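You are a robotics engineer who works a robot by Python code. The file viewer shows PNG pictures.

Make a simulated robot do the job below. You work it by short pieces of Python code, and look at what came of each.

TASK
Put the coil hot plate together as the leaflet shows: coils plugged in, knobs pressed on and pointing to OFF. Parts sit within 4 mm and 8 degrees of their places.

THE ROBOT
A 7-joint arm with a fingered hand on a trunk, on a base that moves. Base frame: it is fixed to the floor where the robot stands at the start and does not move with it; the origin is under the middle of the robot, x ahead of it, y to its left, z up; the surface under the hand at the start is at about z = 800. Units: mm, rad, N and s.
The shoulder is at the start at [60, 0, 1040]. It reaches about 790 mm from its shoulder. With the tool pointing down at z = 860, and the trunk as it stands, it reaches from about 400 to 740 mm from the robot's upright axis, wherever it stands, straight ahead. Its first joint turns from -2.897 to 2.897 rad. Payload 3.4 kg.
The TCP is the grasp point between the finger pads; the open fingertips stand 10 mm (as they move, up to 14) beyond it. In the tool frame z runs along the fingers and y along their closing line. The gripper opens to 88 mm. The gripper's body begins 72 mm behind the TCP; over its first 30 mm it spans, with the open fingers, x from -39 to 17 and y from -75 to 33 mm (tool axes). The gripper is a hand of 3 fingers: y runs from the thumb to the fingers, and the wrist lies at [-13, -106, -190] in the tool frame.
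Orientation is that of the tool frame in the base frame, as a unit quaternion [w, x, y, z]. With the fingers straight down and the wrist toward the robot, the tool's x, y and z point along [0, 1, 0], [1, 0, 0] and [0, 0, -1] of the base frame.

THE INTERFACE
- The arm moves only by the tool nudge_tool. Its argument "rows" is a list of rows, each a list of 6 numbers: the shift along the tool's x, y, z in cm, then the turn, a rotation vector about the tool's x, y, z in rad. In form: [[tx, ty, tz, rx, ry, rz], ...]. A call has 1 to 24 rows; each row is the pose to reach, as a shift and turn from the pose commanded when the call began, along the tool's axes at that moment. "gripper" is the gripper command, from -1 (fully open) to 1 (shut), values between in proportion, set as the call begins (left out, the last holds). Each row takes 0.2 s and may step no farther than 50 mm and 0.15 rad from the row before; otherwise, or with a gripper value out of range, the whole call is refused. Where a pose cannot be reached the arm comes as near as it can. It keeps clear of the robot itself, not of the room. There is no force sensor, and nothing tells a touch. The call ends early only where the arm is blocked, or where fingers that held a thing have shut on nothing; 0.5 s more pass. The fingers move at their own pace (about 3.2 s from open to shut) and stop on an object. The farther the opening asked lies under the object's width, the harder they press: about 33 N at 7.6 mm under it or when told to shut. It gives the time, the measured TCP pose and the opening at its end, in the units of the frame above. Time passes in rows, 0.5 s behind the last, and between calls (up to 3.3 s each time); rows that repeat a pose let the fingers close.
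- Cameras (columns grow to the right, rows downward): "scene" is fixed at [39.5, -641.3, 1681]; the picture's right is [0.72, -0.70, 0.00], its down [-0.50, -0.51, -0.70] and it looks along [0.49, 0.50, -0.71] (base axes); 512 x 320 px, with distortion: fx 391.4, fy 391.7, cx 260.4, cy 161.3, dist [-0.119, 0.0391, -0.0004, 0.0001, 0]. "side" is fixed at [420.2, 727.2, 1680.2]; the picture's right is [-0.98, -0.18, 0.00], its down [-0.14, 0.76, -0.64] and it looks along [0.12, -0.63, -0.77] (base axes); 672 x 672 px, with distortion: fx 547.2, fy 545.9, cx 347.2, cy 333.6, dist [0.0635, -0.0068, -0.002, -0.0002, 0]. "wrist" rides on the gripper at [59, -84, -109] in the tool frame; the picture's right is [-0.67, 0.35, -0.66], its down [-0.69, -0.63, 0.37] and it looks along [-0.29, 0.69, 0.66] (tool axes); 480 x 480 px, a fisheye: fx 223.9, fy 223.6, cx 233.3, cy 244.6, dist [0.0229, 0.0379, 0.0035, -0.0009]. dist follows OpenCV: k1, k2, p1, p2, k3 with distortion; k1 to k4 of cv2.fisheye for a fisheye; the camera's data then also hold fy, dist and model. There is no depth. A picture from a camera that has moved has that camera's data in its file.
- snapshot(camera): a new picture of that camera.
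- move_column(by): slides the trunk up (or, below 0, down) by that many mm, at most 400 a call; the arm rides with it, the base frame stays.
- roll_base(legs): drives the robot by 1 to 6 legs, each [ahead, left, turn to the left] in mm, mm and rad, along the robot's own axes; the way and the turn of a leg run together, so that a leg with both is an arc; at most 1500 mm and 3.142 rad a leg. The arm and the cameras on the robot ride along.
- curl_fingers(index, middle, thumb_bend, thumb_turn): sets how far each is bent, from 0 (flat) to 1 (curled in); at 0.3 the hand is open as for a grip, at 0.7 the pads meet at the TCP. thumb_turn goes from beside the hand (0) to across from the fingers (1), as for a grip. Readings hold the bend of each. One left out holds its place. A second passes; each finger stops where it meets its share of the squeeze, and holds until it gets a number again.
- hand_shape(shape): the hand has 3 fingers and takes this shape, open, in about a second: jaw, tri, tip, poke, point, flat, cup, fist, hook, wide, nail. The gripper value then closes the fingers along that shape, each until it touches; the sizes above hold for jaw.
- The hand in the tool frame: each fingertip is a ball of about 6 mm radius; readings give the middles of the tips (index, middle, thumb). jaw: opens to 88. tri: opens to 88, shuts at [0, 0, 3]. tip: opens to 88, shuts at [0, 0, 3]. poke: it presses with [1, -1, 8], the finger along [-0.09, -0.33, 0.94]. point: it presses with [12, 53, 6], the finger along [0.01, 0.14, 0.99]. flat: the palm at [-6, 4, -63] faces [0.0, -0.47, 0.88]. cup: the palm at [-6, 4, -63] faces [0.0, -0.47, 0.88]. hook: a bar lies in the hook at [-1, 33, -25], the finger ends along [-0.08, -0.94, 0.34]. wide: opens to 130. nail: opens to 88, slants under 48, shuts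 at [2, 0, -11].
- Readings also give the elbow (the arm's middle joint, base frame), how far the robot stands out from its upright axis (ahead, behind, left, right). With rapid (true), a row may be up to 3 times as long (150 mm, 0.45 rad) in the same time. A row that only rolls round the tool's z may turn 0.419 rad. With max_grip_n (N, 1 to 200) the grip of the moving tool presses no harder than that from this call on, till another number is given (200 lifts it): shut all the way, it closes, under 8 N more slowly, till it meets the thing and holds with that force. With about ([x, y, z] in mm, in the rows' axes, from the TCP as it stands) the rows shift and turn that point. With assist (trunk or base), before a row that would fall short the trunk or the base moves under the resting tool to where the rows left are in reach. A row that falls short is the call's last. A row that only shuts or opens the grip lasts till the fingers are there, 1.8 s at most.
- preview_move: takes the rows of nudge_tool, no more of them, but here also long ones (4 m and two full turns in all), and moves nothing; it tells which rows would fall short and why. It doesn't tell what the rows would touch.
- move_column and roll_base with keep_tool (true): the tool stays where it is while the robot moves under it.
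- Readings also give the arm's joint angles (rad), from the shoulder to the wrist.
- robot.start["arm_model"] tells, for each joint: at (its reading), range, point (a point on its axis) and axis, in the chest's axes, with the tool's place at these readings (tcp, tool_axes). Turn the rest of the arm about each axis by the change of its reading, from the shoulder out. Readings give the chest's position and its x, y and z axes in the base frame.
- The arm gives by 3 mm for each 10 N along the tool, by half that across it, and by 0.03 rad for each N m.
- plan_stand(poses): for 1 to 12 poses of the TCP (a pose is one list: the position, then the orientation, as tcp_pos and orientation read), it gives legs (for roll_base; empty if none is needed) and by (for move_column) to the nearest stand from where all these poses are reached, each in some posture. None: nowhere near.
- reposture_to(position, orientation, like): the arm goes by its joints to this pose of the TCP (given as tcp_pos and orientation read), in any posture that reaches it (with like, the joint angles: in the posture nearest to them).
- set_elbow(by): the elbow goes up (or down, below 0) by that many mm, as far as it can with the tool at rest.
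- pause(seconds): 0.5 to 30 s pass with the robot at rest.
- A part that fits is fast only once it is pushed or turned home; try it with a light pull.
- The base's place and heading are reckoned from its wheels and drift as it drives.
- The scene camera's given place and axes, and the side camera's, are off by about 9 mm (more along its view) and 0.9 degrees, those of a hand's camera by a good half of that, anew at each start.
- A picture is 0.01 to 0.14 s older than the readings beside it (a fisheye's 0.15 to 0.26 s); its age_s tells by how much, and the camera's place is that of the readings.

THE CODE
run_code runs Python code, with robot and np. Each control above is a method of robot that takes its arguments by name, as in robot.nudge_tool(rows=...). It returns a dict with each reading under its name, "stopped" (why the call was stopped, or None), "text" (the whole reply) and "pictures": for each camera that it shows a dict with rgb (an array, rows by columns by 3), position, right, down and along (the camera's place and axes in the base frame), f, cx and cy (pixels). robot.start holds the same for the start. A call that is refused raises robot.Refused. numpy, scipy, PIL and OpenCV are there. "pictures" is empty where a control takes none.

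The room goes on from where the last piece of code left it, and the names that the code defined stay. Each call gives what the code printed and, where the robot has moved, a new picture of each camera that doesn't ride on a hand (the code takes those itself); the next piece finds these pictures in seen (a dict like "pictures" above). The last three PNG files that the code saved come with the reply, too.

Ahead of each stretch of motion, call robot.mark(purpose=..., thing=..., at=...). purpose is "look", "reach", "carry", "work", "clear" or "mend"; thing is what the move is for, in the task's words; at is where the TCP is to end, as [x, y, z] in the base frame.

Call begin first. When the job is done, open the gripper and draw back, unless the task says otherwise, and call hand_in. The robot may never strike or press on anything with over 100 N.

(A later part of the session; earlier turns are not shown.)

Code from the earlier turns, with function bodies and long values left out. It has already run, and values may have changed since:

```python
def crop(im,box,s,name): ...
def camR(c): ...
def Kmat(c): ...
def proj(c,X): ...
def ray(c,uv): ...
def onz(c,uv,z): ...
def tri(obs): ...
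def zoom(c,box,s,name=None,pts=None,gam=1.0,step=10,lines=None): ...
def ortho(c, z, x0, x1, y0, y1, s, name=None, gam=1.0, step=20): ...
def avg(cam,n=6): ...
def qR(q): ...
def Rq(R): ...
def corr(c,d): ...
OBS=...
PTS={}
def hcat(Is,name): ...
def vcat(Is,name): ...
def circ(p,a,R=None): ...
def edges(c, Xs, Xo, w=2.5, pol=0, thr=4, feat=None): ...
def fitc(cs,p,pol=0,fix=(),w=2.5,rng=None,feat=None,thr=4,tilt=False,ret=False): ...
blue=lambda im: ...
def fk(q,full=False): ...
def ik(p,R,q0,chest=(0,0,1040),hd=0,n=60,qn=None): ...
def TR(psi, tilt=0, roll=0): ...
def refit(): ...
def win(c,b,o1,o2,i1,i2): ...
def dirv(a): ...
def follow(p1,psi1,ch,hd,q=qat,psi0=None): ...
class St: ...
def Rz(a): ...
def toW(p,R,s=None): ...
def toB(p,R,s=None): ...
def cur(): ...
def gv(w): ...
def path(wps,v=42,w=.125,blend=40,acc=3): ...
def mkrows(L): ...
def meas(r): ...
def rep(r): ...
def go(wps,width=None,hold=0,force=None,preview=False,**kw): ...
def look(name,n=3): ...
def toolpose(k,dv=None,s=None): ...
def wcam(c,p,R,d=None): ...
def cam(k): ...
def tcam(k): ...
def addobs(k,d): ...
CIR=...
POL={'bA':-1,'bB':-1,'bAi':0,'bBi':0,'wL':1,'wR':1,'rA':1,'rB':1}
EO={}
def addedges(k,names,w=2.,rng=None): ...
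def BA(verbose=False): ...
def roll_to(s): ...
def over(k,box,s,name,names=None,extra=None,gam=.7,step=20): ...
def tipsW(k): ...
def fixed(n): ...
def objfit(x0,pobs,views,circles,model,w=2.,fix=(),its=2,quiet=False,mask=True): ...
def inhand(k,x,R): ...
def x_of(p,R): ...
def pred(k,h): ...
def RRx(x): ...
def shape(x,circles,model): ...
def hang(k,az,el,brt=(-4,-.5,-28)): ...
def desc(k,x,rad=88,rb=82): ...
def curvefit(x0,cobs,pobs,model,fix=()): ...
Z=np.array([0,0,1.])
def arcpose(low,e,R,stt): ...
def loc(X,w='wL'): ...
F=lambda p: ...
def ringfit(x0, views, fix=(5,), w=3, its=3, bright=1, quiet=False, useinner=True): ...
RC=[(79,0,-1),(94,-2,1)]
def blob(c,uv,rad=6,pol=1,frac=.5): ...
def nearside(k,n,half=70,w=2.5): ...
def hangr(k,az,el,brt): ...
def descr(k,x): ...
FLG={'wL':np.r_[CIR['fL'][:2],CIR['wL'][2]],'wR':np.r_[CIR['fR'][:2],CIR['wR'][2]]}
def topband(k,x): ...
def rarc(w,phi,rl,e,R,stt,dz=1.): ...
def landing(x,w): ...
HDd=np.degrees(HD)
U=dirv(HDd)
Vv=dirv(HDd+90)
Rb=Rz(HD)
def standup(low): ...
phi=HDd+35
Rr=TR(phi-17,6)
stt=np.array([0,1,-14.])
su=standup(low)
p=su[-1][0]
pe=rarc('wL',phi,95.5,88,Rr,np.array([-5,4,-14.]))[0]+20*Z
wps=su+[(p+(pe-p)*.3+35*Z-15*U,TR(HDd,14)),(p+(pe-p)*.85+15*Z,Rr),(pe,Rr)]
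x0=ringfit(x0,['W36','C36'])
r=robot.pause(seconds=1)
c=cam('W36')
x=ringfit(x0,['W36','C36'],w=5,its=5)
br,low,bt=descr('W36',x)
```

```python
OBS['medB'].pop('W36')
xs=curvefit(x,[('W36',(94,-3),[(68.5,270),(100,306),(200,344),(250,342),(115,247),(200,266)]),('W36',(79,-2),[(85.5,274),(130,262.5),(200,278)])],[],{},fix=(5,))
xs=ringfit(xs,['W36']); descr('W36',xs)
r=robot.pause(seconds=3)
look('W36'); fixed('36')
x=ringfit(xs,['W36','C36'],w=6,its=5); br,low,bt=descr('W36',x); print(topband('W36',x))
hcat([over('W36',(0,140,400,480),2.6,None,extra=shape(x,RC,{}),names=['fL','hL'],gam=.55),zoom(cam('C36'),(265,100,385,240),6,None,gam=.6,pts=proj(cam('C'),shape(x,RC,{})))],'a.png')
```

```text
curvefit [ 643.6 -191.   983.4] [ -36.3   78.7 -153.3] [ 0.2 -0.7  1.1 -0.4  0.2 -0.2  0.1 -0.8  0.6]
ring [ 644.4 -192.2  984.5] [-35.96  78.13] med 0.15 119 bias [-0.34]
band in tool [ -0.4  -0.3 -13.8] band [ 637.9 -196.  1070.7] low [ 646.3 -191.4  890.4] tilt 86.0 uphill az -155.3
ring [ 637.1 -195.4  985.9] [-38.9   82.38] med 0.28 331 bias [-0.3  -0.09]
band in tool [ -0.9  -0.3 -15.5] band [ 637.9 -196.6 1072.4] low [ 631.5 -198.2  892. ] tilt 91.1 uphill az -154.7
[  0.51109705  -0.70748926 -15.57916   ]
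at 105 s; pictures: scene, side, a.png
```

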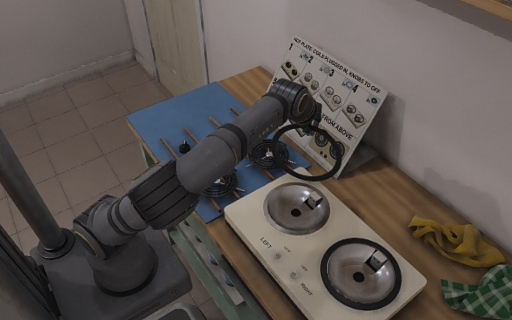

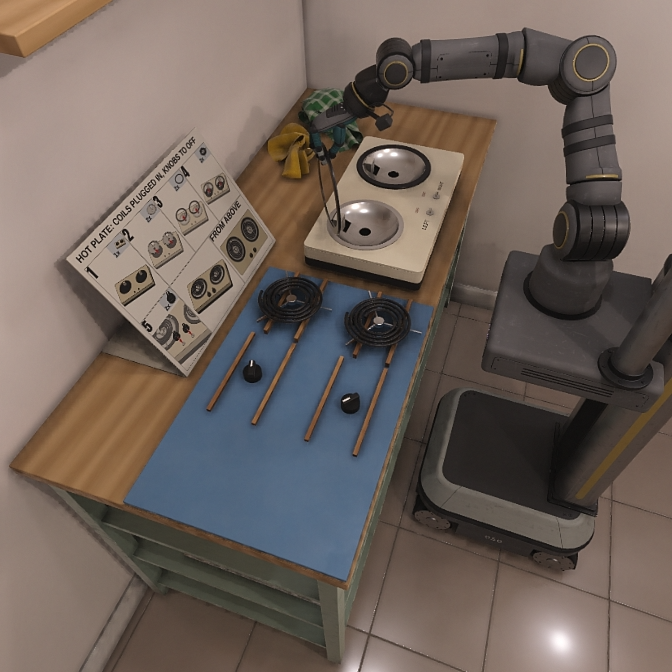

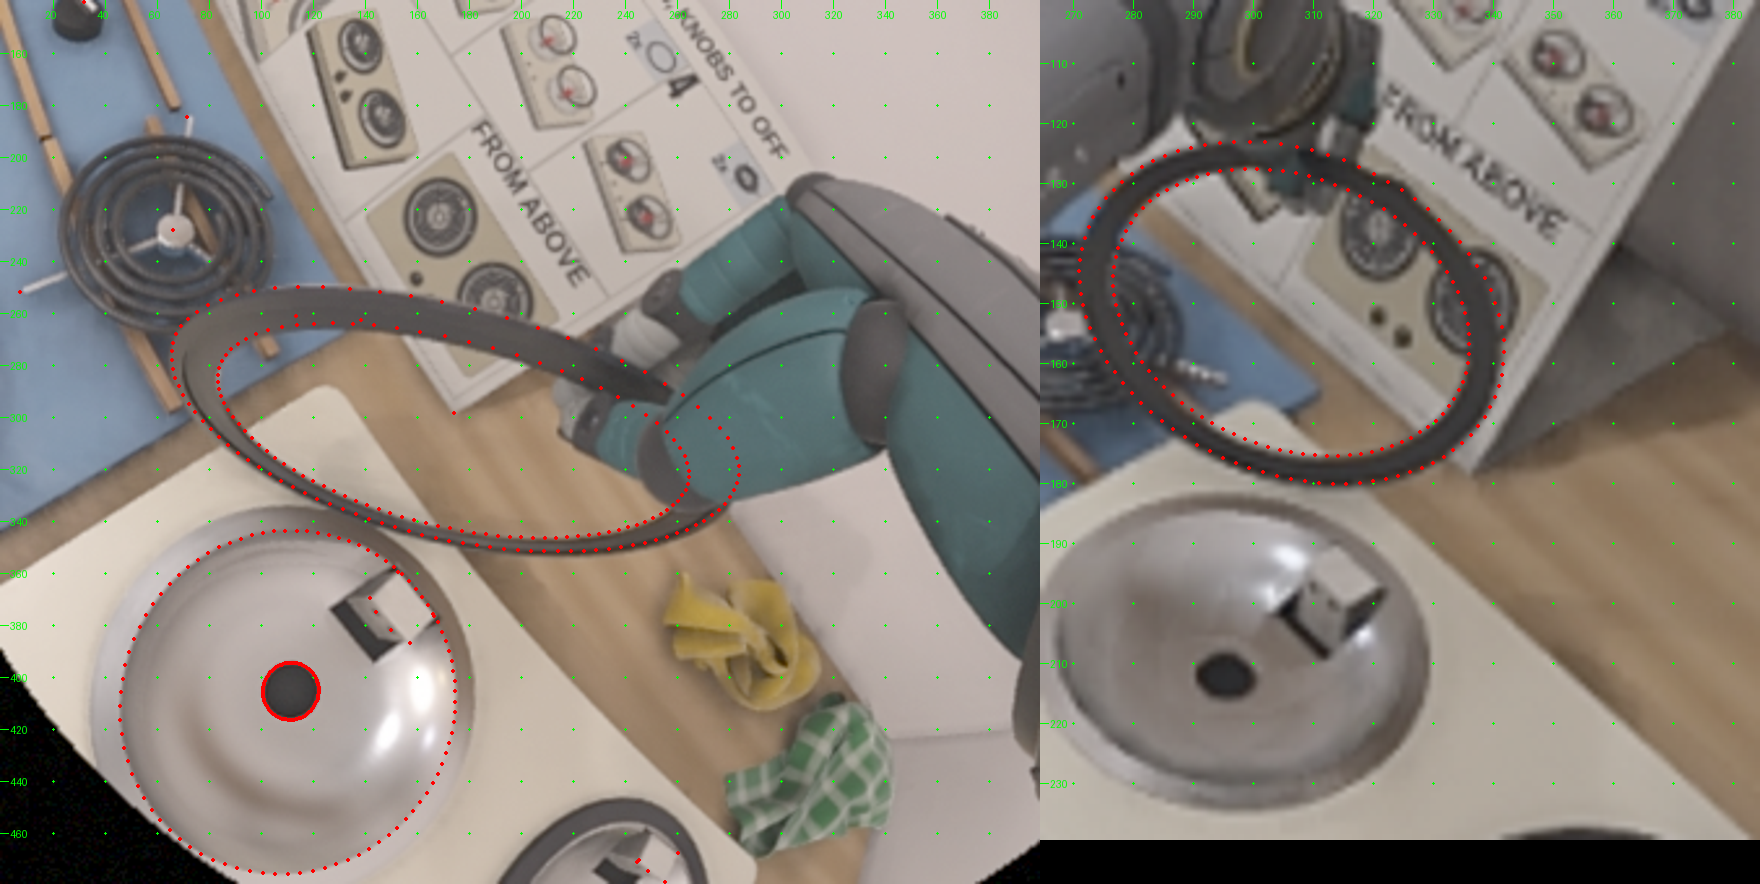

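```python
FLG={'wL':np.r_[CIR['fL'][:2],CIR['wL'][2]],'wR':np.r_[CIR['fR'][:2],CIR['wR'][2]]}
phi=25.3; psi=phi-15.6; stt=np.array([0.5,-.5,-15.]); Rr=TR(psi,6)
wps=[(rarc('wL',phi,103,90,Rr,stt)[0]+8*Z,Rr),rarc('wL',phi,103,90,Rr,stt,-1.5)]
for e in range(82,15,-4):
    wps.append(rarc('wL',phi,np.interp(e,[18,40,70],[96,97.5,103]),e,TR(psi,6*(e-18)/72),stt+[0,1.5,-7]*np.array(np.interp(e,[18,60],[1,0])),0))
r=go(wps,v=17,blend=2,acc=3,hold=1)
look('W37'); fixed('37')
addedges('W37',['hL','fR'],w=4); BA()
x=ringfit(hangr('W37',phi+180,18,(0,1,-22)),['W37','C37','S37'],w=4,its=4,useinner=False); br,low,bt=descr('W37',x); landing(x,'wL'); print(topband('W37',x))
hcat([over('W37',(100,110,330,360),4,None,extra=np.vstack([shape(x,RC,{})]),names=['fL','hL'],gam=.55),zoom(cam('S37'),(310,160,420,270),7,None,gam=.6,pts=proj(cam('S'),shape(x,RC,{})))],'b.png')
```

```text
t 109.4 stop None cmdW [ 491.8 -274.2  907.6] meas-cmd [ 0.7 -1.  -2. ] [-0.003 -0.005 -0.001] w 0.0 tips [[4.8, 0.4, 2.6], [-9.7, -0.7, 1.8], [-1.1, -5.2, 0.6]] q [1.808, 0.904, 1.508, 2.164, -0.909, 0.531, -0.171] chest [83.2, -88.7, 1038.0]
side [-2.7307  1.4165 -1.6543 -0.0072  0.0009 -0.0013]
scene [ 0.747  -2.4125  6.4571  0.0102  0.0005 -0.0027]
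wrist [ 1.5753 -4.5809  4.9379  0.0009 -0.0043  0.0034]
W29 [ 1.2329  0.0099  0.232  -0.0009 -0.003  -0.0004] res []
W30 [ 0.201   1.5076 -0.3484 -0.0006 -0.0001  0.0012] res [0.0, 0.1, 0.2, 0.2]
W31 [-0.382   1.8012 -0.996   0.0005 -0.0011 -0.0006] res []
W32 [-0.3067  0.0885 -0.0622  0.0008 -0.0017 -0.0015] res [0.1, 0.2]
W36 [-0.4894  0.0375 -1.0186  0.0007 -0.0011  0.0002] res []
W37 [ 0.7997 -0.0524 -0.014  -0.001  -0.0022 -0.0028] res []
{0: [0.0, 0.0, 0.0], 1: [100.5338, 56.4129, -0.1439], 2: [164.9425, 500.3843, -0.1531], 102: [163.1087, 492.7233, -0.1513], 101: [100.6128, 55.8762, -0.1438], 3: [80.6326, -83.9277, -0.1474]}
{'bA': [552.8, 395.3, 835.0, 88.0], 'bB': [733.6, 369.6, 834.9, 87.9], 'bAi': [552.9, 395.6, 835.2, 76.2], 'bBi': [733.4, 369.7, 835.3, 76.3], 'wL': [560.3, -243.0, 870.8, 80.0], 'wR': [526.5, -474.3, 870.8, 80.0], 'rA': [518.7, 198.2, 818.2, 93.9], 'rB': [708.2, 170.5, 818.2, 93.9], 'bC': [679.1, 360.1, 835.4, 88.0], 'rAi': [519.1, 198.4, 822.1, 78.7], 'rBi': [708.4, 171.0, 822.1, 78.8], 'fL': [560.3, -241.6, 873.2, 76.1], 'hL': [560.2, -241.8, 849.0, 13.6], 'fR': [525.4, -474.0, 872.9, 76.4], 'hR': [525.7, -474.2, 848.0, 13.6]}
ring [ 564.9 -240.   904.9] [-7.28 17.19] med 0.18 265 bias [-0.48 -0.14 -0.23]
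band in tool [ -1.6  -2.2 -23.5] band [ 490.8 -276.1  931.1] low [ 645.7 -206.1  870.5] tilt 18.7 uphill az -157.0
would land at [-1.5 -0.1 -0.4]
[  2.81809427  -3.33848208 -23.58087532]
at 109 s; pictures: scene, side, b.png
```

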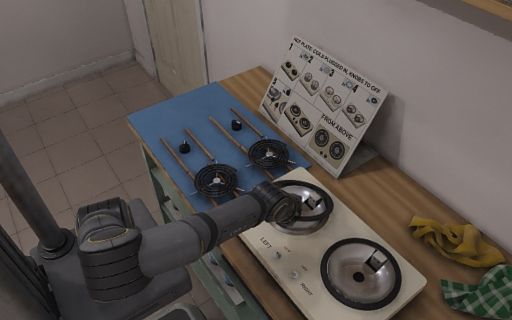

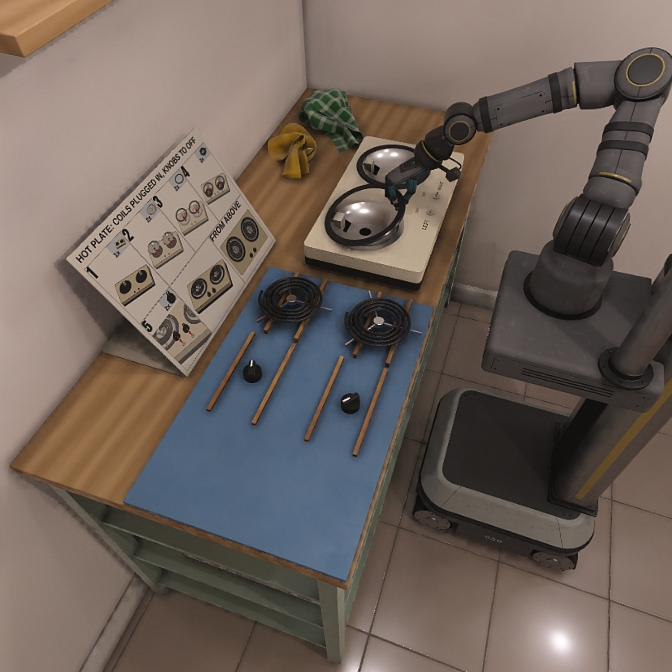

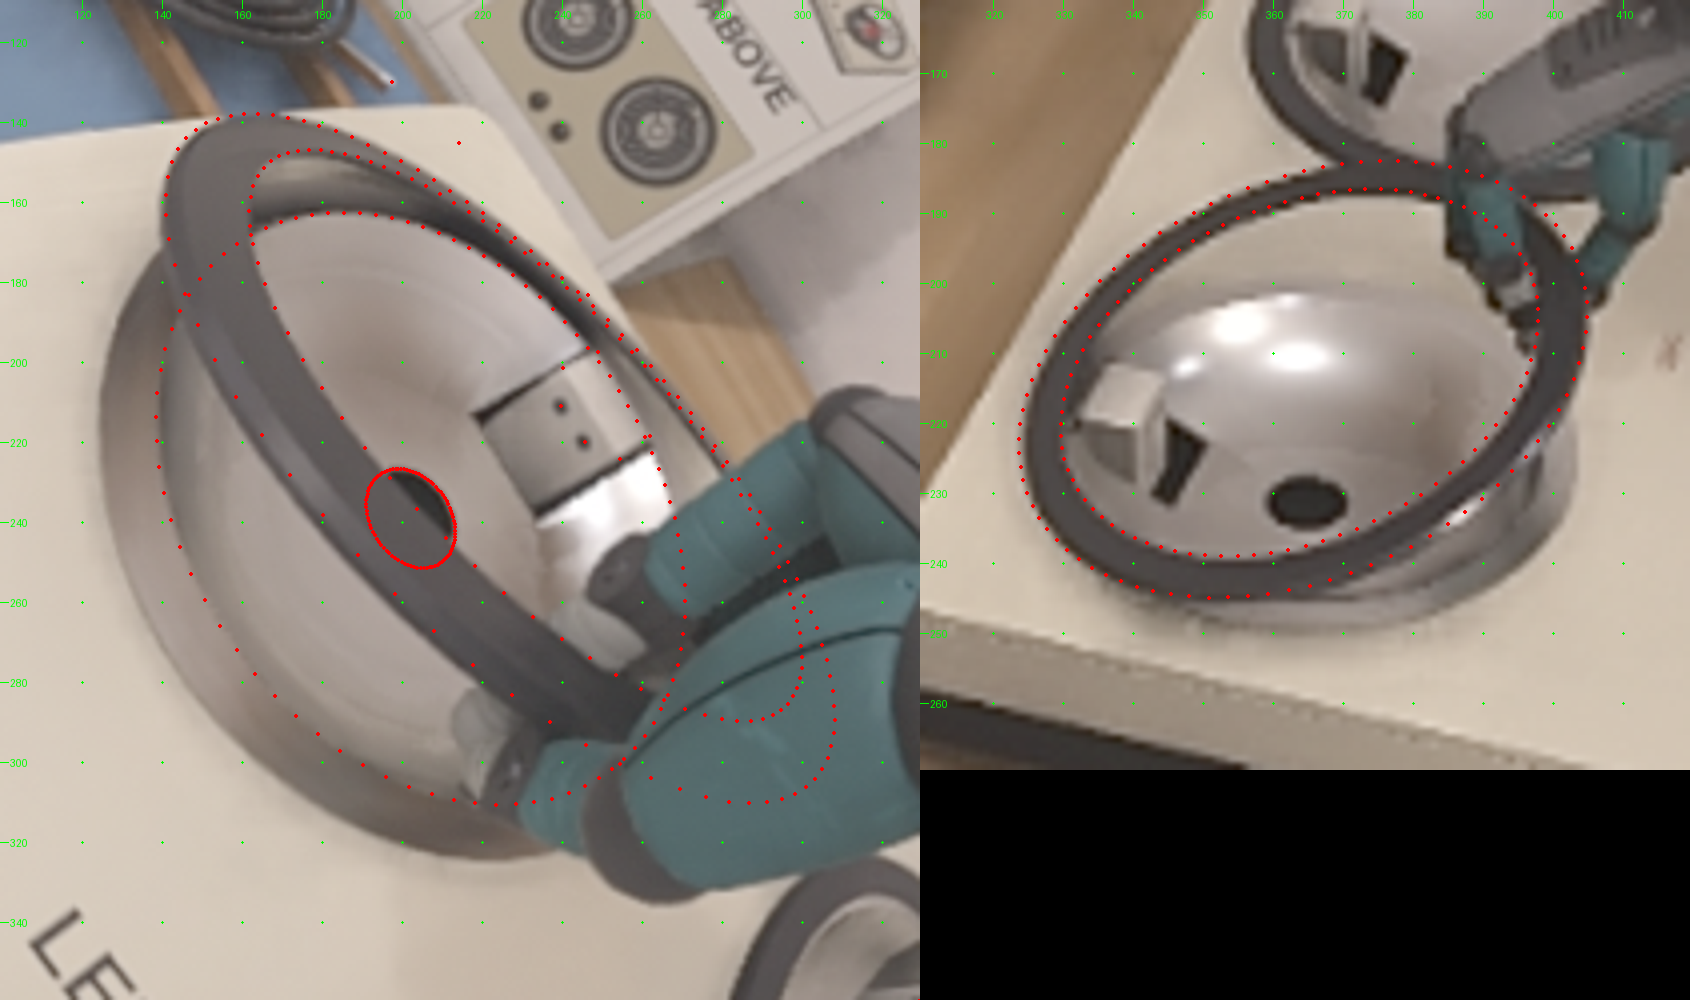

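```python
EO.pop(('W37','hL'),None); c=cam('W37'); addobs('W37',{'hL1':blob(c,proj(c,PTS['hL1']),3,-1),'hL2':blob(c,proj(c,PTS['hL2']),3,-1)})
p,R_=cur()
r=go([(p-2.3*dirv(phi)-11*Z,R_),(p-4.2*dirv(phi)-23.3*Z,R_)],v=9,acc=2,blend=2,hold=1)
look('W38'); fixed('38'); c=cam('W38'); addobs('W38',{'hL1':blob(c,proj(c,PTS['hL1']),4,-1),'hL2':blob(c,proj(c,PTS['hL2']),4,-1)})
addedges('W38',['hL'],w=3); BA()
x=ringfit(hangr('W38',phi+178,11.5,(2.8,-3,-24)),['W38','C38','S38'],w=4,its=4,useinner=False); br,low,bt=descr('W38',x); landing(x,'wL'); print(loc(tipsW('W38')))
over('W38',(100,110,330,360),3,'a.png',extra=np.vstack([shape(x,RC,{})]),names=['fL','hL'],gam=.55)
```

```text
t 110.7 stop None cmdW [ 488.1 -275.8  884.3] meas-cmd [-0.1 -1.7 -2. ] [-0.005 -0.004 -0.001] w 0.0 tips [[4.8, 0.4, 2.6], [-9.7, -0.7, 1.8], [-1.1, -5.2, 0.6]] q [1.78, 0.904, 1.422, 2.187, -0.951, 0.459, -0.168] chest [83.1, -88.7, 1038.0]
side [-2.7079  1.4802 -1.7221 -0.0072  0.0008 -0.0014]
scene [ 0.9899 -2.3692  6.3991  0.0102  0.0003 -0.0028]
wrist [ 1.5439 -4.557   4.9418  0.0012 -0.0042  0.0032]
W30 [ 0.1662  1.4532 -0.3523 -0.0006 -0.      0.0009] res [0.0, 0.1, 0.2, 0.2]
W31 [-0.4208  1.7139 -1.0003  0.0005 -0.0011 -0.0007] res []
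W32 [-0.3406  0.0031 -0.0722  0.0008 -0.0017 -0.0016] res [0.1, 0.2]
W36 [-0.4877  0.0334 -1.1001  0.0008 -0.0011  0.0002] res []
W37 [ 0.5319 -0.6915 -0.4018 -0.0015 -0.0027 -0.0014] res [0.4, 0.3]
W38 [ 0.2711  0.5085 -0.1175 -0.0014 -0.0022 -0.0007] res [0.2, 0.2]
{0: [0.0, 0.0, 0.0], 1: [100.5861, 56.3831, -0.1438], 2: [165.0071, 500.4882, -0.1532], 102: [163.1947, 492.8064, -0.1514], 101: [100.5789, 55.9419, -0.1438], 3: [80.6882, -84.0556, -0.1471]}
{'bA': [552.9, 395.4, 834.9, 88.0], 'bB': [733.7, 369.7, 834.9, 87.9], 'bAi': [552.9, 395.6, 835.2, 76.2], 'bBi': [733.4, 369.8, 835.2, 76.3], 'wL': [560.4, -243.0, 870.7, 80.0], 'wR': [526.7, -474.4, 870.7, 80.0], 'rA': [518.7, 198.3, 818.2, 93.9], 'rB': [708.3, 170.5, 818.2, 93.9], 'bC': [679.2, 360.2, 835.4, 88.0], 'rAi': [519.1, 198.4, 822.0, 78.7], 'rBi': [708.5, 171.1, 822.1, 78.8], 'fL': [560.4, -241.7, 873.1, 76.1], 'hL': [560.4, -241.8, 849.0, 13.6], 'fR': [525.5, -474.1, 872.9, 76.4], 'hR': [525.8, -474.3, 848.0, 13.6]}
ring [ 564.  -240.3  892.7] [-4.48 10.37] med 0.16 279 bias [-0.32 -0.19 -0.44]
band in tool [ -1.1  -1.7 -24. ] band [ 487.1 -276.7  908.2] low [ 647.9 -204.2  869.9] tilt 11.3 uphill az -156.6
would land at [ 1.2 -0.4 -1.1]
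[[-67.5 -37.7  10.8]
 [-64.1 -51.9  11.7]
 [-71.1 -45.1  12.8]]
at 111 s; pictures: scene, side, a.png
```

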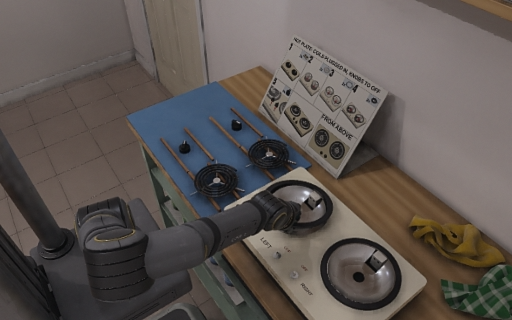

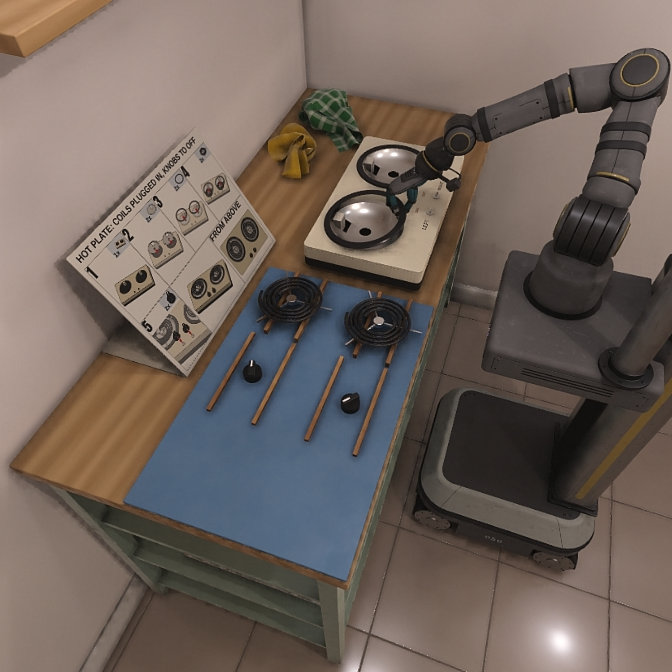

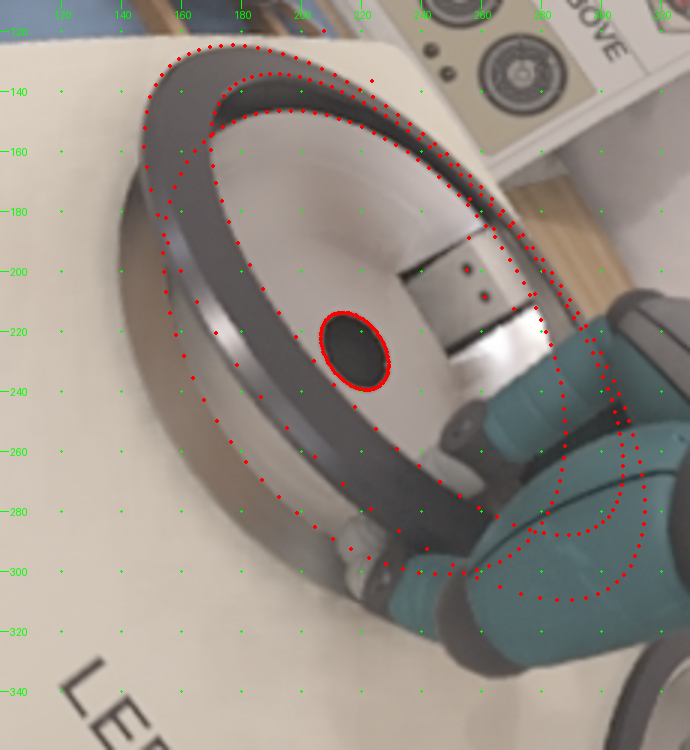

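```python
p,R_=cur()
r=go([(p-5.2*dirv(phi)-1.2*Z,TR(psi+6))],width=34,v=1.4,w=.03,acc=1,hold=3)
look('W39'); fixed('39'); c=cam('W39'); addobs('W39',{'hL1':blob(c,proj(c,PTS['hL1']),4,-1),'hL2':blob(c,proj(c,PTS['hL2']),4,-1)})
addedges('W39',['hL'],w=3); BA()
x=ringfit(np.r_[FLG['wL']+5*Z,0,0,0],['W39','C39','S39'],w=3,useinner=False); print(x[:3]-FLG['wL'],x[:3]-CIR['wL'][:3])
hcat([over('W39',(100,100,330,360),3.5,None,extra=np.vstack([shape(x,RC,{})]),names=['hL'],gam=.55),zoom(cam('S39'),(310,160,420,270),7,None,gam=.6)],'b.png')
print({n:loc(PTS[n],'w'+n[1]).tolist() for n in ['sL1','sL2','sL3','sL4','hL1','hL2','sR1','sR3','hR1','hR2']})
for b in 'AB':
    print([((PTS['sp%s%d'%(b,i)]-PTS['med'+b])@Rb).round(1).tolist() for i in range(3)],PTS['med'+b].round(1))
```

```text
t 112.3 stop None cmdW [ 483.5 -278.1  883.1] meas-cmd [-0.4 -0.7 -2.4] [-0.007 -0.005 -0.   ] w 35.8 tips [[4.9, 23.0, 2.3], [-9.3, 23.2, 2.7], [-1.0, -23.9, 1.6]] q [1.801, 1.011, 1.452, 2.155, -0.934, 0.553, -0.328] chest [83.1, -88.8, 1038.0]
side [-2.68    1.4996 -1.8341 -0.0072  0.0007 -0.0015]
scene [ 1.1681 -2.242   6.4087  0.0103  0.0002 -0.0029]
wrist [ 1.5341 -4.5973  5.0037  0.0013 -0.0042  0.0032]
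W31 [-0.365   1.5548 -1.0307  0.0005 -0.0011 -0.0008] res []
W32 [-0.2955 -0.1571 -0.0986  0.0007 -0.0017 -0.0018] res [0.2, 0.2]
W36 [-0.4688 -0.1514 -1.1498  0.0004 -0.0012  0.0003] res []
W37 [ 0.5323 -0.7307 -0.3079 -0.0014 -0.0026 -0.0014] res [0.4, 0.3]
W38 [ 0.1977  0.1501 -0.138  -0.0018 -0.0024 -0.    ] res [0.1, 0.1]
W39 [-0.2517  1.5393 -0.8791 -0.0019 -0.0017 -0.0008] res [1.1, 1.2]
{0: [0.0, 0.0, 0.0], 1: [100.6612, 56.3914, -0.1437], 2: [165.1653, 500.705, -0.1534], 102: [163.3462, 492.9234, -0.1514], 101: [100.6128, 55.9461, -0.1438], 3: [80.7005, -83.8381, -0.1472]}
{'bA': [552.9, 395.5, 834.9, 88.0], 'bB': [733.8, 369.8, 834.8, 88.0], 'bAi': [553.0, 395.7, 835.1, 76.3], 'bBi': [733.5, 369.9, 835.2, 76.3], 'wL': [560.6, -243.0, 870.6, 80.0], 'wR': [526.8, -474.4, 870.6, 80.0], 'rA': [518.8, 198.3, 818.1, 93.9], 'rB': [708.4, 170.6, 818.1, 93.9], 'bC': [679.2, 360.3, 835.3, 88.0], 'rAi': [519.2, 198.5, 821.9, 78.7], 'rBi': [708.6, 171.1, 822.0, 78.8], 'fL': [560.5, -241.7, 873.0, 76.1], 'hL': [560.4, -241.9, 848.8, 13.5], 'fR': [525.6, -474.1, 872.8, 76.4], 'hR': [525.9, -474.3, 847.9, 13.6]}
ring [ 561.1 -243.8  876.9] [0.34 1.22] med 0.16 287 bias [ 0.17 -0.13 -0.15]
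[ 0.81699506 -2.17375448  5.92853428] [ 0.53809793 -0.77807774  6.25940372]
{'sL1': [53.6, 15.1, 4.6], 'sL2': [53.9, -15.1, 4.4], 'sL3': [72.9, -14.5, 5.0], 'sL4': [73.3, 14.9, 5.0], 'hL1': [53.5, 6.5, -3.2], 'hL2': [53.3, -5.5, -3.0], 'sR1': [53.8, 15.5, 4.7], 'sR3': [73.2, -14.2, 4.6], 'hR1': [54.3, 6.5, -3.8], 'hR2': [54.4, -5.4, -3.7]}
[[-89.2, -1.0, -4.9], [45.5, 77.0, -4.0], [45.9, -79.2, -5.2]] [490.5   7.3 834.7]
[[-90.2, -0.2, -4.7], [44.0, 77.5, -4.9], [44.8, -77.6, -5.0]] [680.6 -21.1 834.8]
at 112 s; pictures: scene, side, b.png
```

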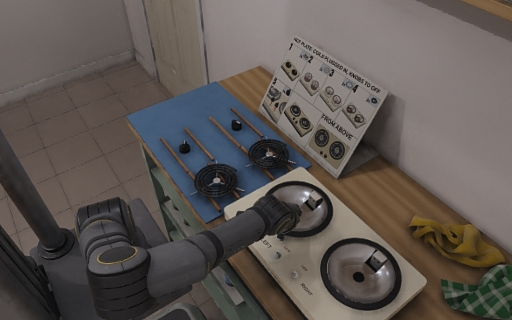

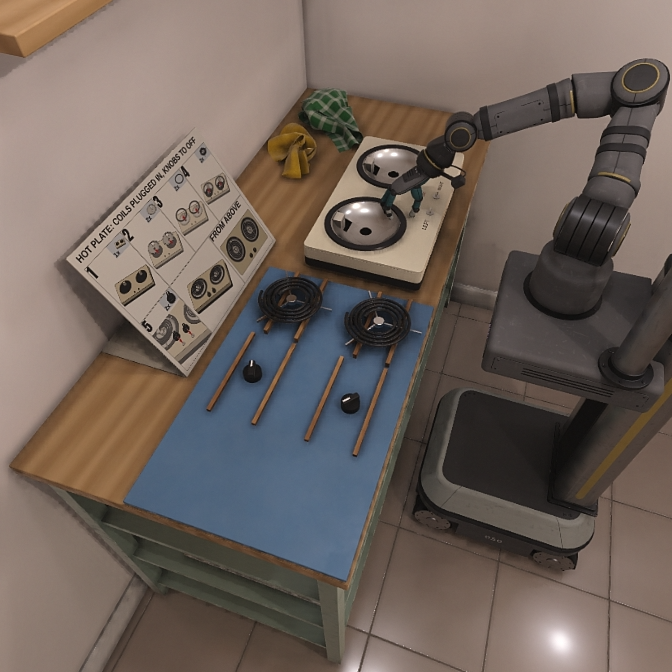

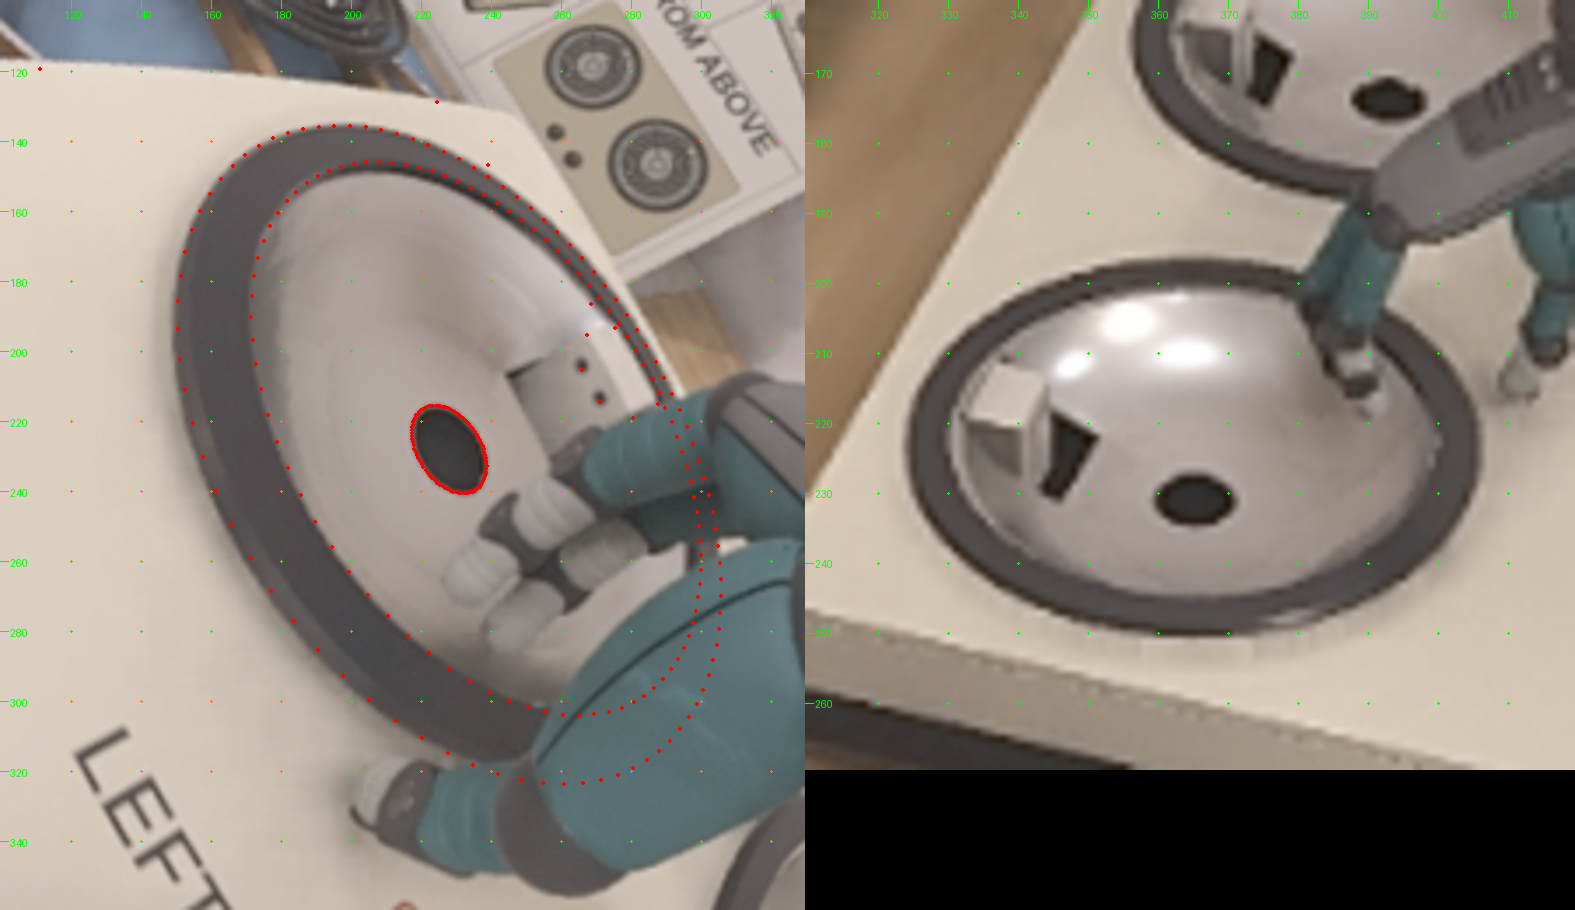

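```python
EO.pop(('W39','hL'),None); look('W39'); fixed('39'); c=cam('W39'); addobs('W39',{'hL1':blob(c,proj(c,PTS['hL1']),4,-1),'hL2':blob(c,proj(c,PTS['hL2']),4,-1)}); BA()
for vs in (['W39','S39'],['W39'],['S39','C39']):
    x=ringfit(np.r_[FLG['wL']+5*Z,0,0,0],vs,w=3,useinner=False); print(loc(x[:3]))
for vs in (['W32'],['S39','C39']):
    x=ringfit(np.r_[FLG['wR']+5*Z,0,0,0],vs,w=3,useinner=False); print(loc(x[:3],'wR'))
for k in ['S33','S37','S39','W38','W39']:
    print(k,loc(fitc([cam(k)],CIR['hL'],pol=1,fix=(2,))[:3]))
hcat([zoom(cam('W32'),(140,130,250,320),6,None,gam=.5,step=20),zoom(cam('W39'),(140,130,250,320),6,None,gam=.5,step=20)],'a.png')
zoom(cam('S39'),(315,135,440,260),10,'b.png',gam=.6)
```

```text
side [-2.7158  1.5239 -1.7433 -0.0071  0.0008 -0.0015]
scene [ 1.0336 -2.4196  6.47    0.0102  0.0003 -0.0029]
wrist [ 1.5432 -4.5724  4.9665  0.0012 -0.0042  0.0032]
W31 [-0.3857  1.6583 -0.9724  0.0005 -0.0011 -0.0008] res []
W32 [-0.3076 -0.0507 -0.0429  0.0008 -0.0017 -0.0017] res [0.1, 0.2]
W36 [-0.4605 -0.0226 -1.0879  0.0007 -0.0012  0.0002] res []
W37 [ 0.5922 -0.7767 -0.3503 -0.0014 -0.0027 -0.0016] res [0.4, 0.3]
W38 [ 0.2765  0.4158 -0.0334 -0.0014 -0.0023 -0.0008] res [0.2, 0.2]
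W39 [-0.3613  0.0607 -1.2725 -0.003  -0.0016  0.0005] res [0.1, 0.1]
{0: [0.0, 0.0, 0.0], 1: [100.6033, 56.3839, -0.1438], 2: [165.0439, 500.5573, -0.1533], 102: [163.2288, 492.8569, -0.1514], 101: [100.5732, 55.9409, -0.1439], 3: [80.6588, -84.0046, -0.147]}
{'bA': [552.9, 395.4, 834.9, 88.0], 'bB': [733.7, 369.7, 834.9, 87.9], 'bAi': [552.9, 395.6, 835.2, 76.2], 'bBi': [733.4, 369.8, 835.2, 76.3], 'wL': [560.5, -243.0, 870.8, 80.0], 'wR': [526.7, -474.3, 870.8, 80.0], 'rA': [518.7, 198.3, 818.2, 93.9], 'rB': [708.3, 170.5, 818.2, 93.9], 'bC': [679.2, 360.2, 835.4, 88.0], 'rAi': [519.1, 198.5, 822.0, 78.7], 'rBi': [708.5, 171.1, 822.1, 78.8], 'fL': [560.5, -241.7, 873.1, 76.1], 'hL': [560.4, -241.8, 849.0, 13.6], 'fR': [525.6, -474.0, 872.9, 76.3], 'hR': [525.8, -474.2, 848.1, 13.6]}
ring [ 560.9 -244.1  876.6] [0.24 0.61] med 0.1 188 bias [-0.8 -0.2]
[ 0.6 -1.   5.8]
ring [ 562.3 -240.5  872. ] [-0.14 -1.13] med 0.2 64 bias [0.03]
[1.5 2.7 1.3]
ring [ 560.8 -244.   876.5] [-0.08  0.54] med 0.06 220 bias [-0.3  -0.15]
[ 0.4 -1.   5.7]
ring [ 527.  -474.6  874.3] [0.12 0.01] med 0.09 71 bias [-0.01]
[ 0.3 -0.2  3.6]
ring [ 526.6 -474.6  875. ] [-0.08  0.02] med 0.07 210 bias [-0.24 -0.12]
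[-0.  -0.3  4.2]
[ 560.54 -241.71  849.02   13.52] med 0.1 [120]
S33 [ -0.1   1.3 -21.7]
[ 560.13 -241.79  849.02   13.64] med 0.1 [120]
S37 [ -0.5   1.1 -21.7]
[ 559.29 -243.49  849.02   13.39] med 0.1 [120]
S39 [ -1.1  -0.7 -21.7]
[ 560.36 -241.81  849.02   13.52] med 0.1 [120]
W38 [ -0.3   1.1 -21.7]
[ 559.13 -243.6   849.02   13.57] med 0.1 [120]
W39 [ -1.2  -0.8 -21.7]
at 112 s; pictures: a.png, b.png
```

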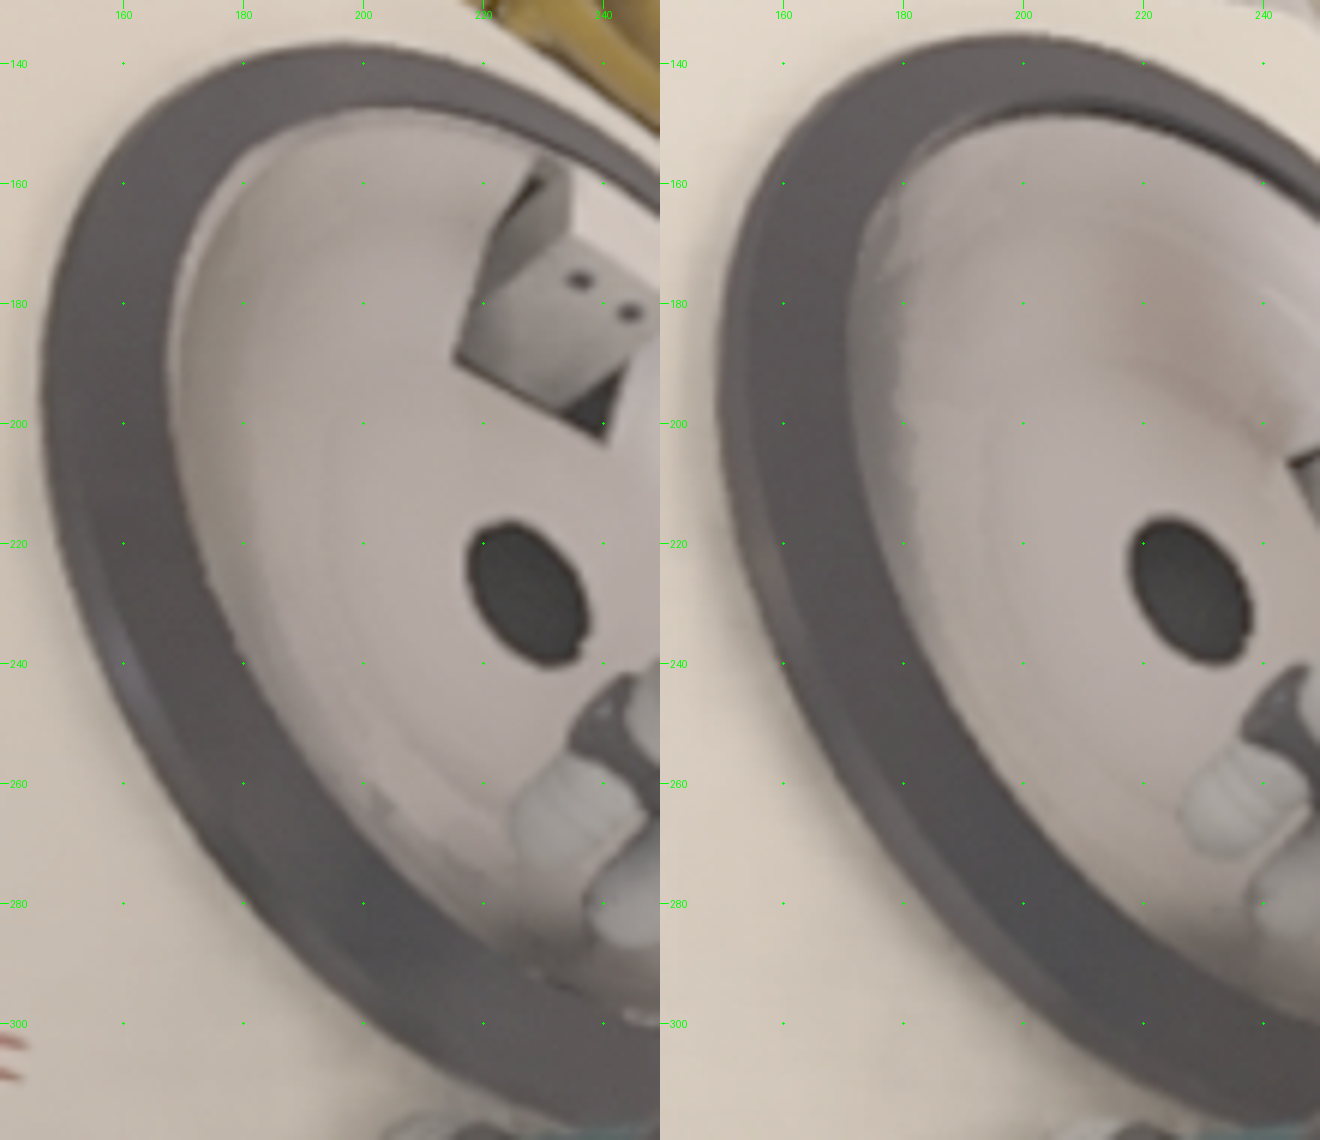

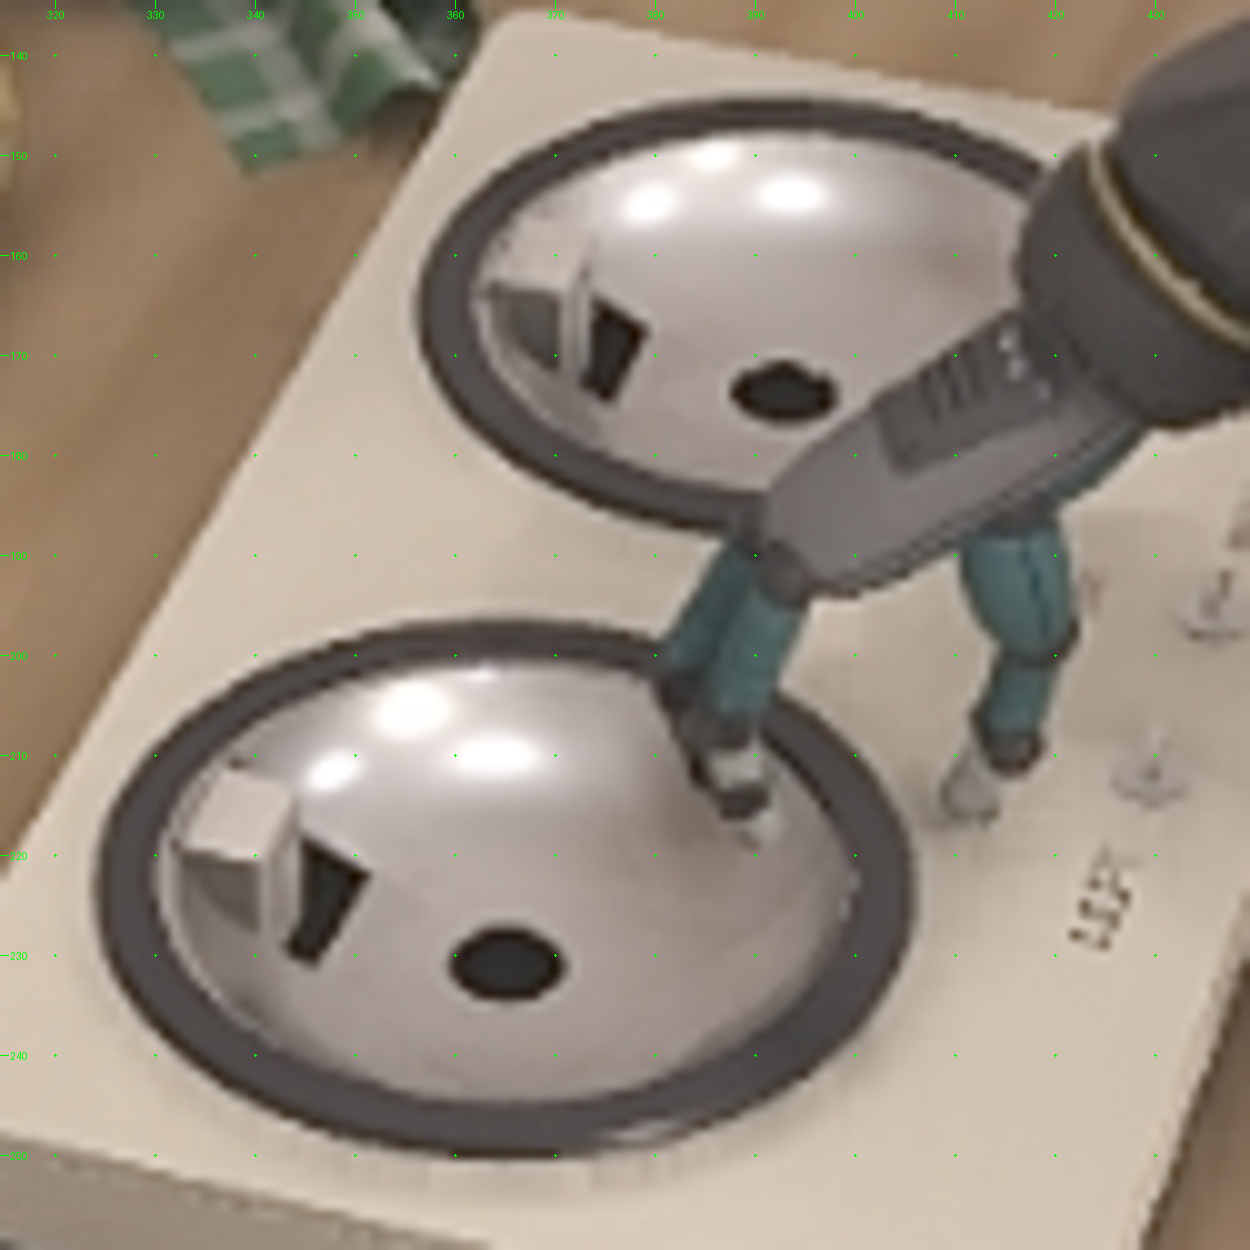

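```python
def LW(w,u,v,z): return CIR[w][:3]+u*U+v*Vv+z*Z
robot.mark(purpose='work',thing='second trim ring',at=F(LW('wL',-97,1,11)))
Rn=TR(HDd)
r=go([(LW('wL',-80,-22,15),TR(HDd+12)),(LW('wL',-88,1,13),Rn),(LW('wL',-91,1,10.8),Rn)],v=14,w=.1,blend=5,acc=2,hold=1)
look('W40'); c=cam('W40')
CIR['hL2']=fitc([cam('S39')],CIR['hL'],pol=1,fix=(2,))[:4]; POL['hL2']=1
for k in('S39','W39'): addedges(k,['hL2'])
addedges('W40',['hL2'],w=3); addobs('W40',{'hL1':blob(c,proj(c,PTS['hL1']),4,-1),'hL2':blob(c,proj(c,PTS['hL2']),4,-1)}); BA()
T=loc(tipsW('W40')); print(T)
du=-74.0-T[:2,0].mean(); dz=7.3-T[:2,2].mean(); print(du,dz); assert -9<du<-3 and abs(dz)<2
p,R_=cur(); r=go([(p+du*U+dz*Z,R_)],v=2.5,acc=1,hold=1)
look('W41'); fixed('41')
x=ringfit(np.r_[FLG['wL']+5*Z,0,0,0],['S41','C41'],w=3,useinner=False); print(loc(x[:3])); print(loc(fitc([cam('S41')],CIR['hL'],pol=1,fix=(2,))[:3]))
hcat([zoom(cam('W40'),(140,120,290,340),5,None,gam=.5,step=20),zoom(cam('W41'),(140,120,290,340),5,None,gam=.5,step=20)],'a.png')
```

```text
t 114.1 stop None cmdW [ 470.6 -228.8  881.6] meas-cmd [ 0.4 -1.7 -2.4] [-0.001 -0.004 -0.004] w 35.5 tips [[4.9, 23.0, 2.3], [-9.3, 23.2, 2.7], [-0.9, -22.6, 2.2]] q [1.78, 0.305, 1.431, 2.456, -0.834, 0.052, 0.372] chest [83.1, -88.5, 1038.0]
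[ 559.29 -243.49  849.02   13.39] med 0.1 [120]
side [-2.7249  1.5207 -1.7561 -0.0071  0.0008 -0.0015]
scene [ 1.0554 -2.3894  6.4172  0.0102  0.0003 -0.0029]
wrist [ 1.5444 -4.5693  4.978   0.0012 -0.0042  0.0032]
W32 [-0.3319 -0.0526 -0.0589  0.0008 -0.0017 -0.0017] res [0.1, 0.2]
W36 [-0.4837 -0.0183 -1.0945  0.0007 -0.0011  0.0002] res []
W37 [ 0.5493 -0.7693 -0.3813 -0.0015 -0.0027 -0.0015] res [0.4, 0.3]
W38 [ 0.276   0.4203 -0.0957 -0.0014 -0.0022 -0.0008] res [0.2, 0.2]
W39 [-0.2298  0.0671 -1.3425 -0.0031 -0.0013  0.0005] res [0.2, 0.1]
W40 [ 0.164  -0.6923 -0.7285 -0.0005 -0.0023 -0.0016] res [0.1, 0.1]
{0: [0.0, 0.0, 0.0], 1: [100.615, 56.3689, -0.1438], 2: [165.0731, 500.5583, -0.1533], 102: [163.2576, 492.8388, -0.1514], 101: [100.5774, 55.9413, -0.1439], 3: [80.6956, -84.0126, -0.1471]}
{'bA': [552.9, 395.4, 834.9, 88.0], 'bB': [733.7, 369.7, 834.9, 87.9], 'bAi': [552.9, 395.6, 835.2, 76.2], 'bBi': [733.4, 369.8, 835.2, 76.3], 'wL': [560.5, -243.0, 870.7, 80.0], 'wR': [526.7, -474.4, 870.7, 80.0], 'rA': [518.7, 198.3, 818.1, 93.9], 'rB': [708.3, 170.5, 818.1, 93.9], 'bC': [679.2, 360.2, 835.4, 88.0], 'rAi': [519.2, 198.4, 822.0, 78.7], 'rBi': [708.5, 171.1, 822.0, 78.8], 'fL': [560.5, -241.7, 873.1, 76.1], 'hL': [560.4, -241.8, 849.0, 13.6], 'fR': [525.6, -474.1, 872.9, 76.4], 'hR': [525.8, -474.3, 848.0, 13.6], 'hL2': [559.3, -243.6, 849.0, 13.5]}
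[[ -67.8    5.2    7.9]
 [ -67.6   -9.     7.5]
 [-113.4   -0.5    7.9]]
-6.300000000000011 -0.40000000000000036
t 115.2 stop None cmdW [ 464.4 -228.   881.2] meas-cmd [ 0.7 -1.1 -0.8] [-0.002 -0.006 -0.002] w 36.7 tips [[4.9, 23.0, 2.3], [-8.5, 23.8, 3.6], [1.2, -24.4, 1.9]] q [1.847, 0.304, 1.489, 2.477, -0.834, 0.047, 0.367] chest [83.2, -88.4, 1038.0]
ring [ 560.3 -243.8  875.4] [-0.22 -0.08] med 0.05 231 bias [-0.31 -0.15]
[-0.1 -0.8  4.6]
[ 559.21 -243.49  848.98   13.37] med 0.1 [120]
[ -1.2  -0.7 -21.8]
at 115 s; pictures: scene, side, a.png
```

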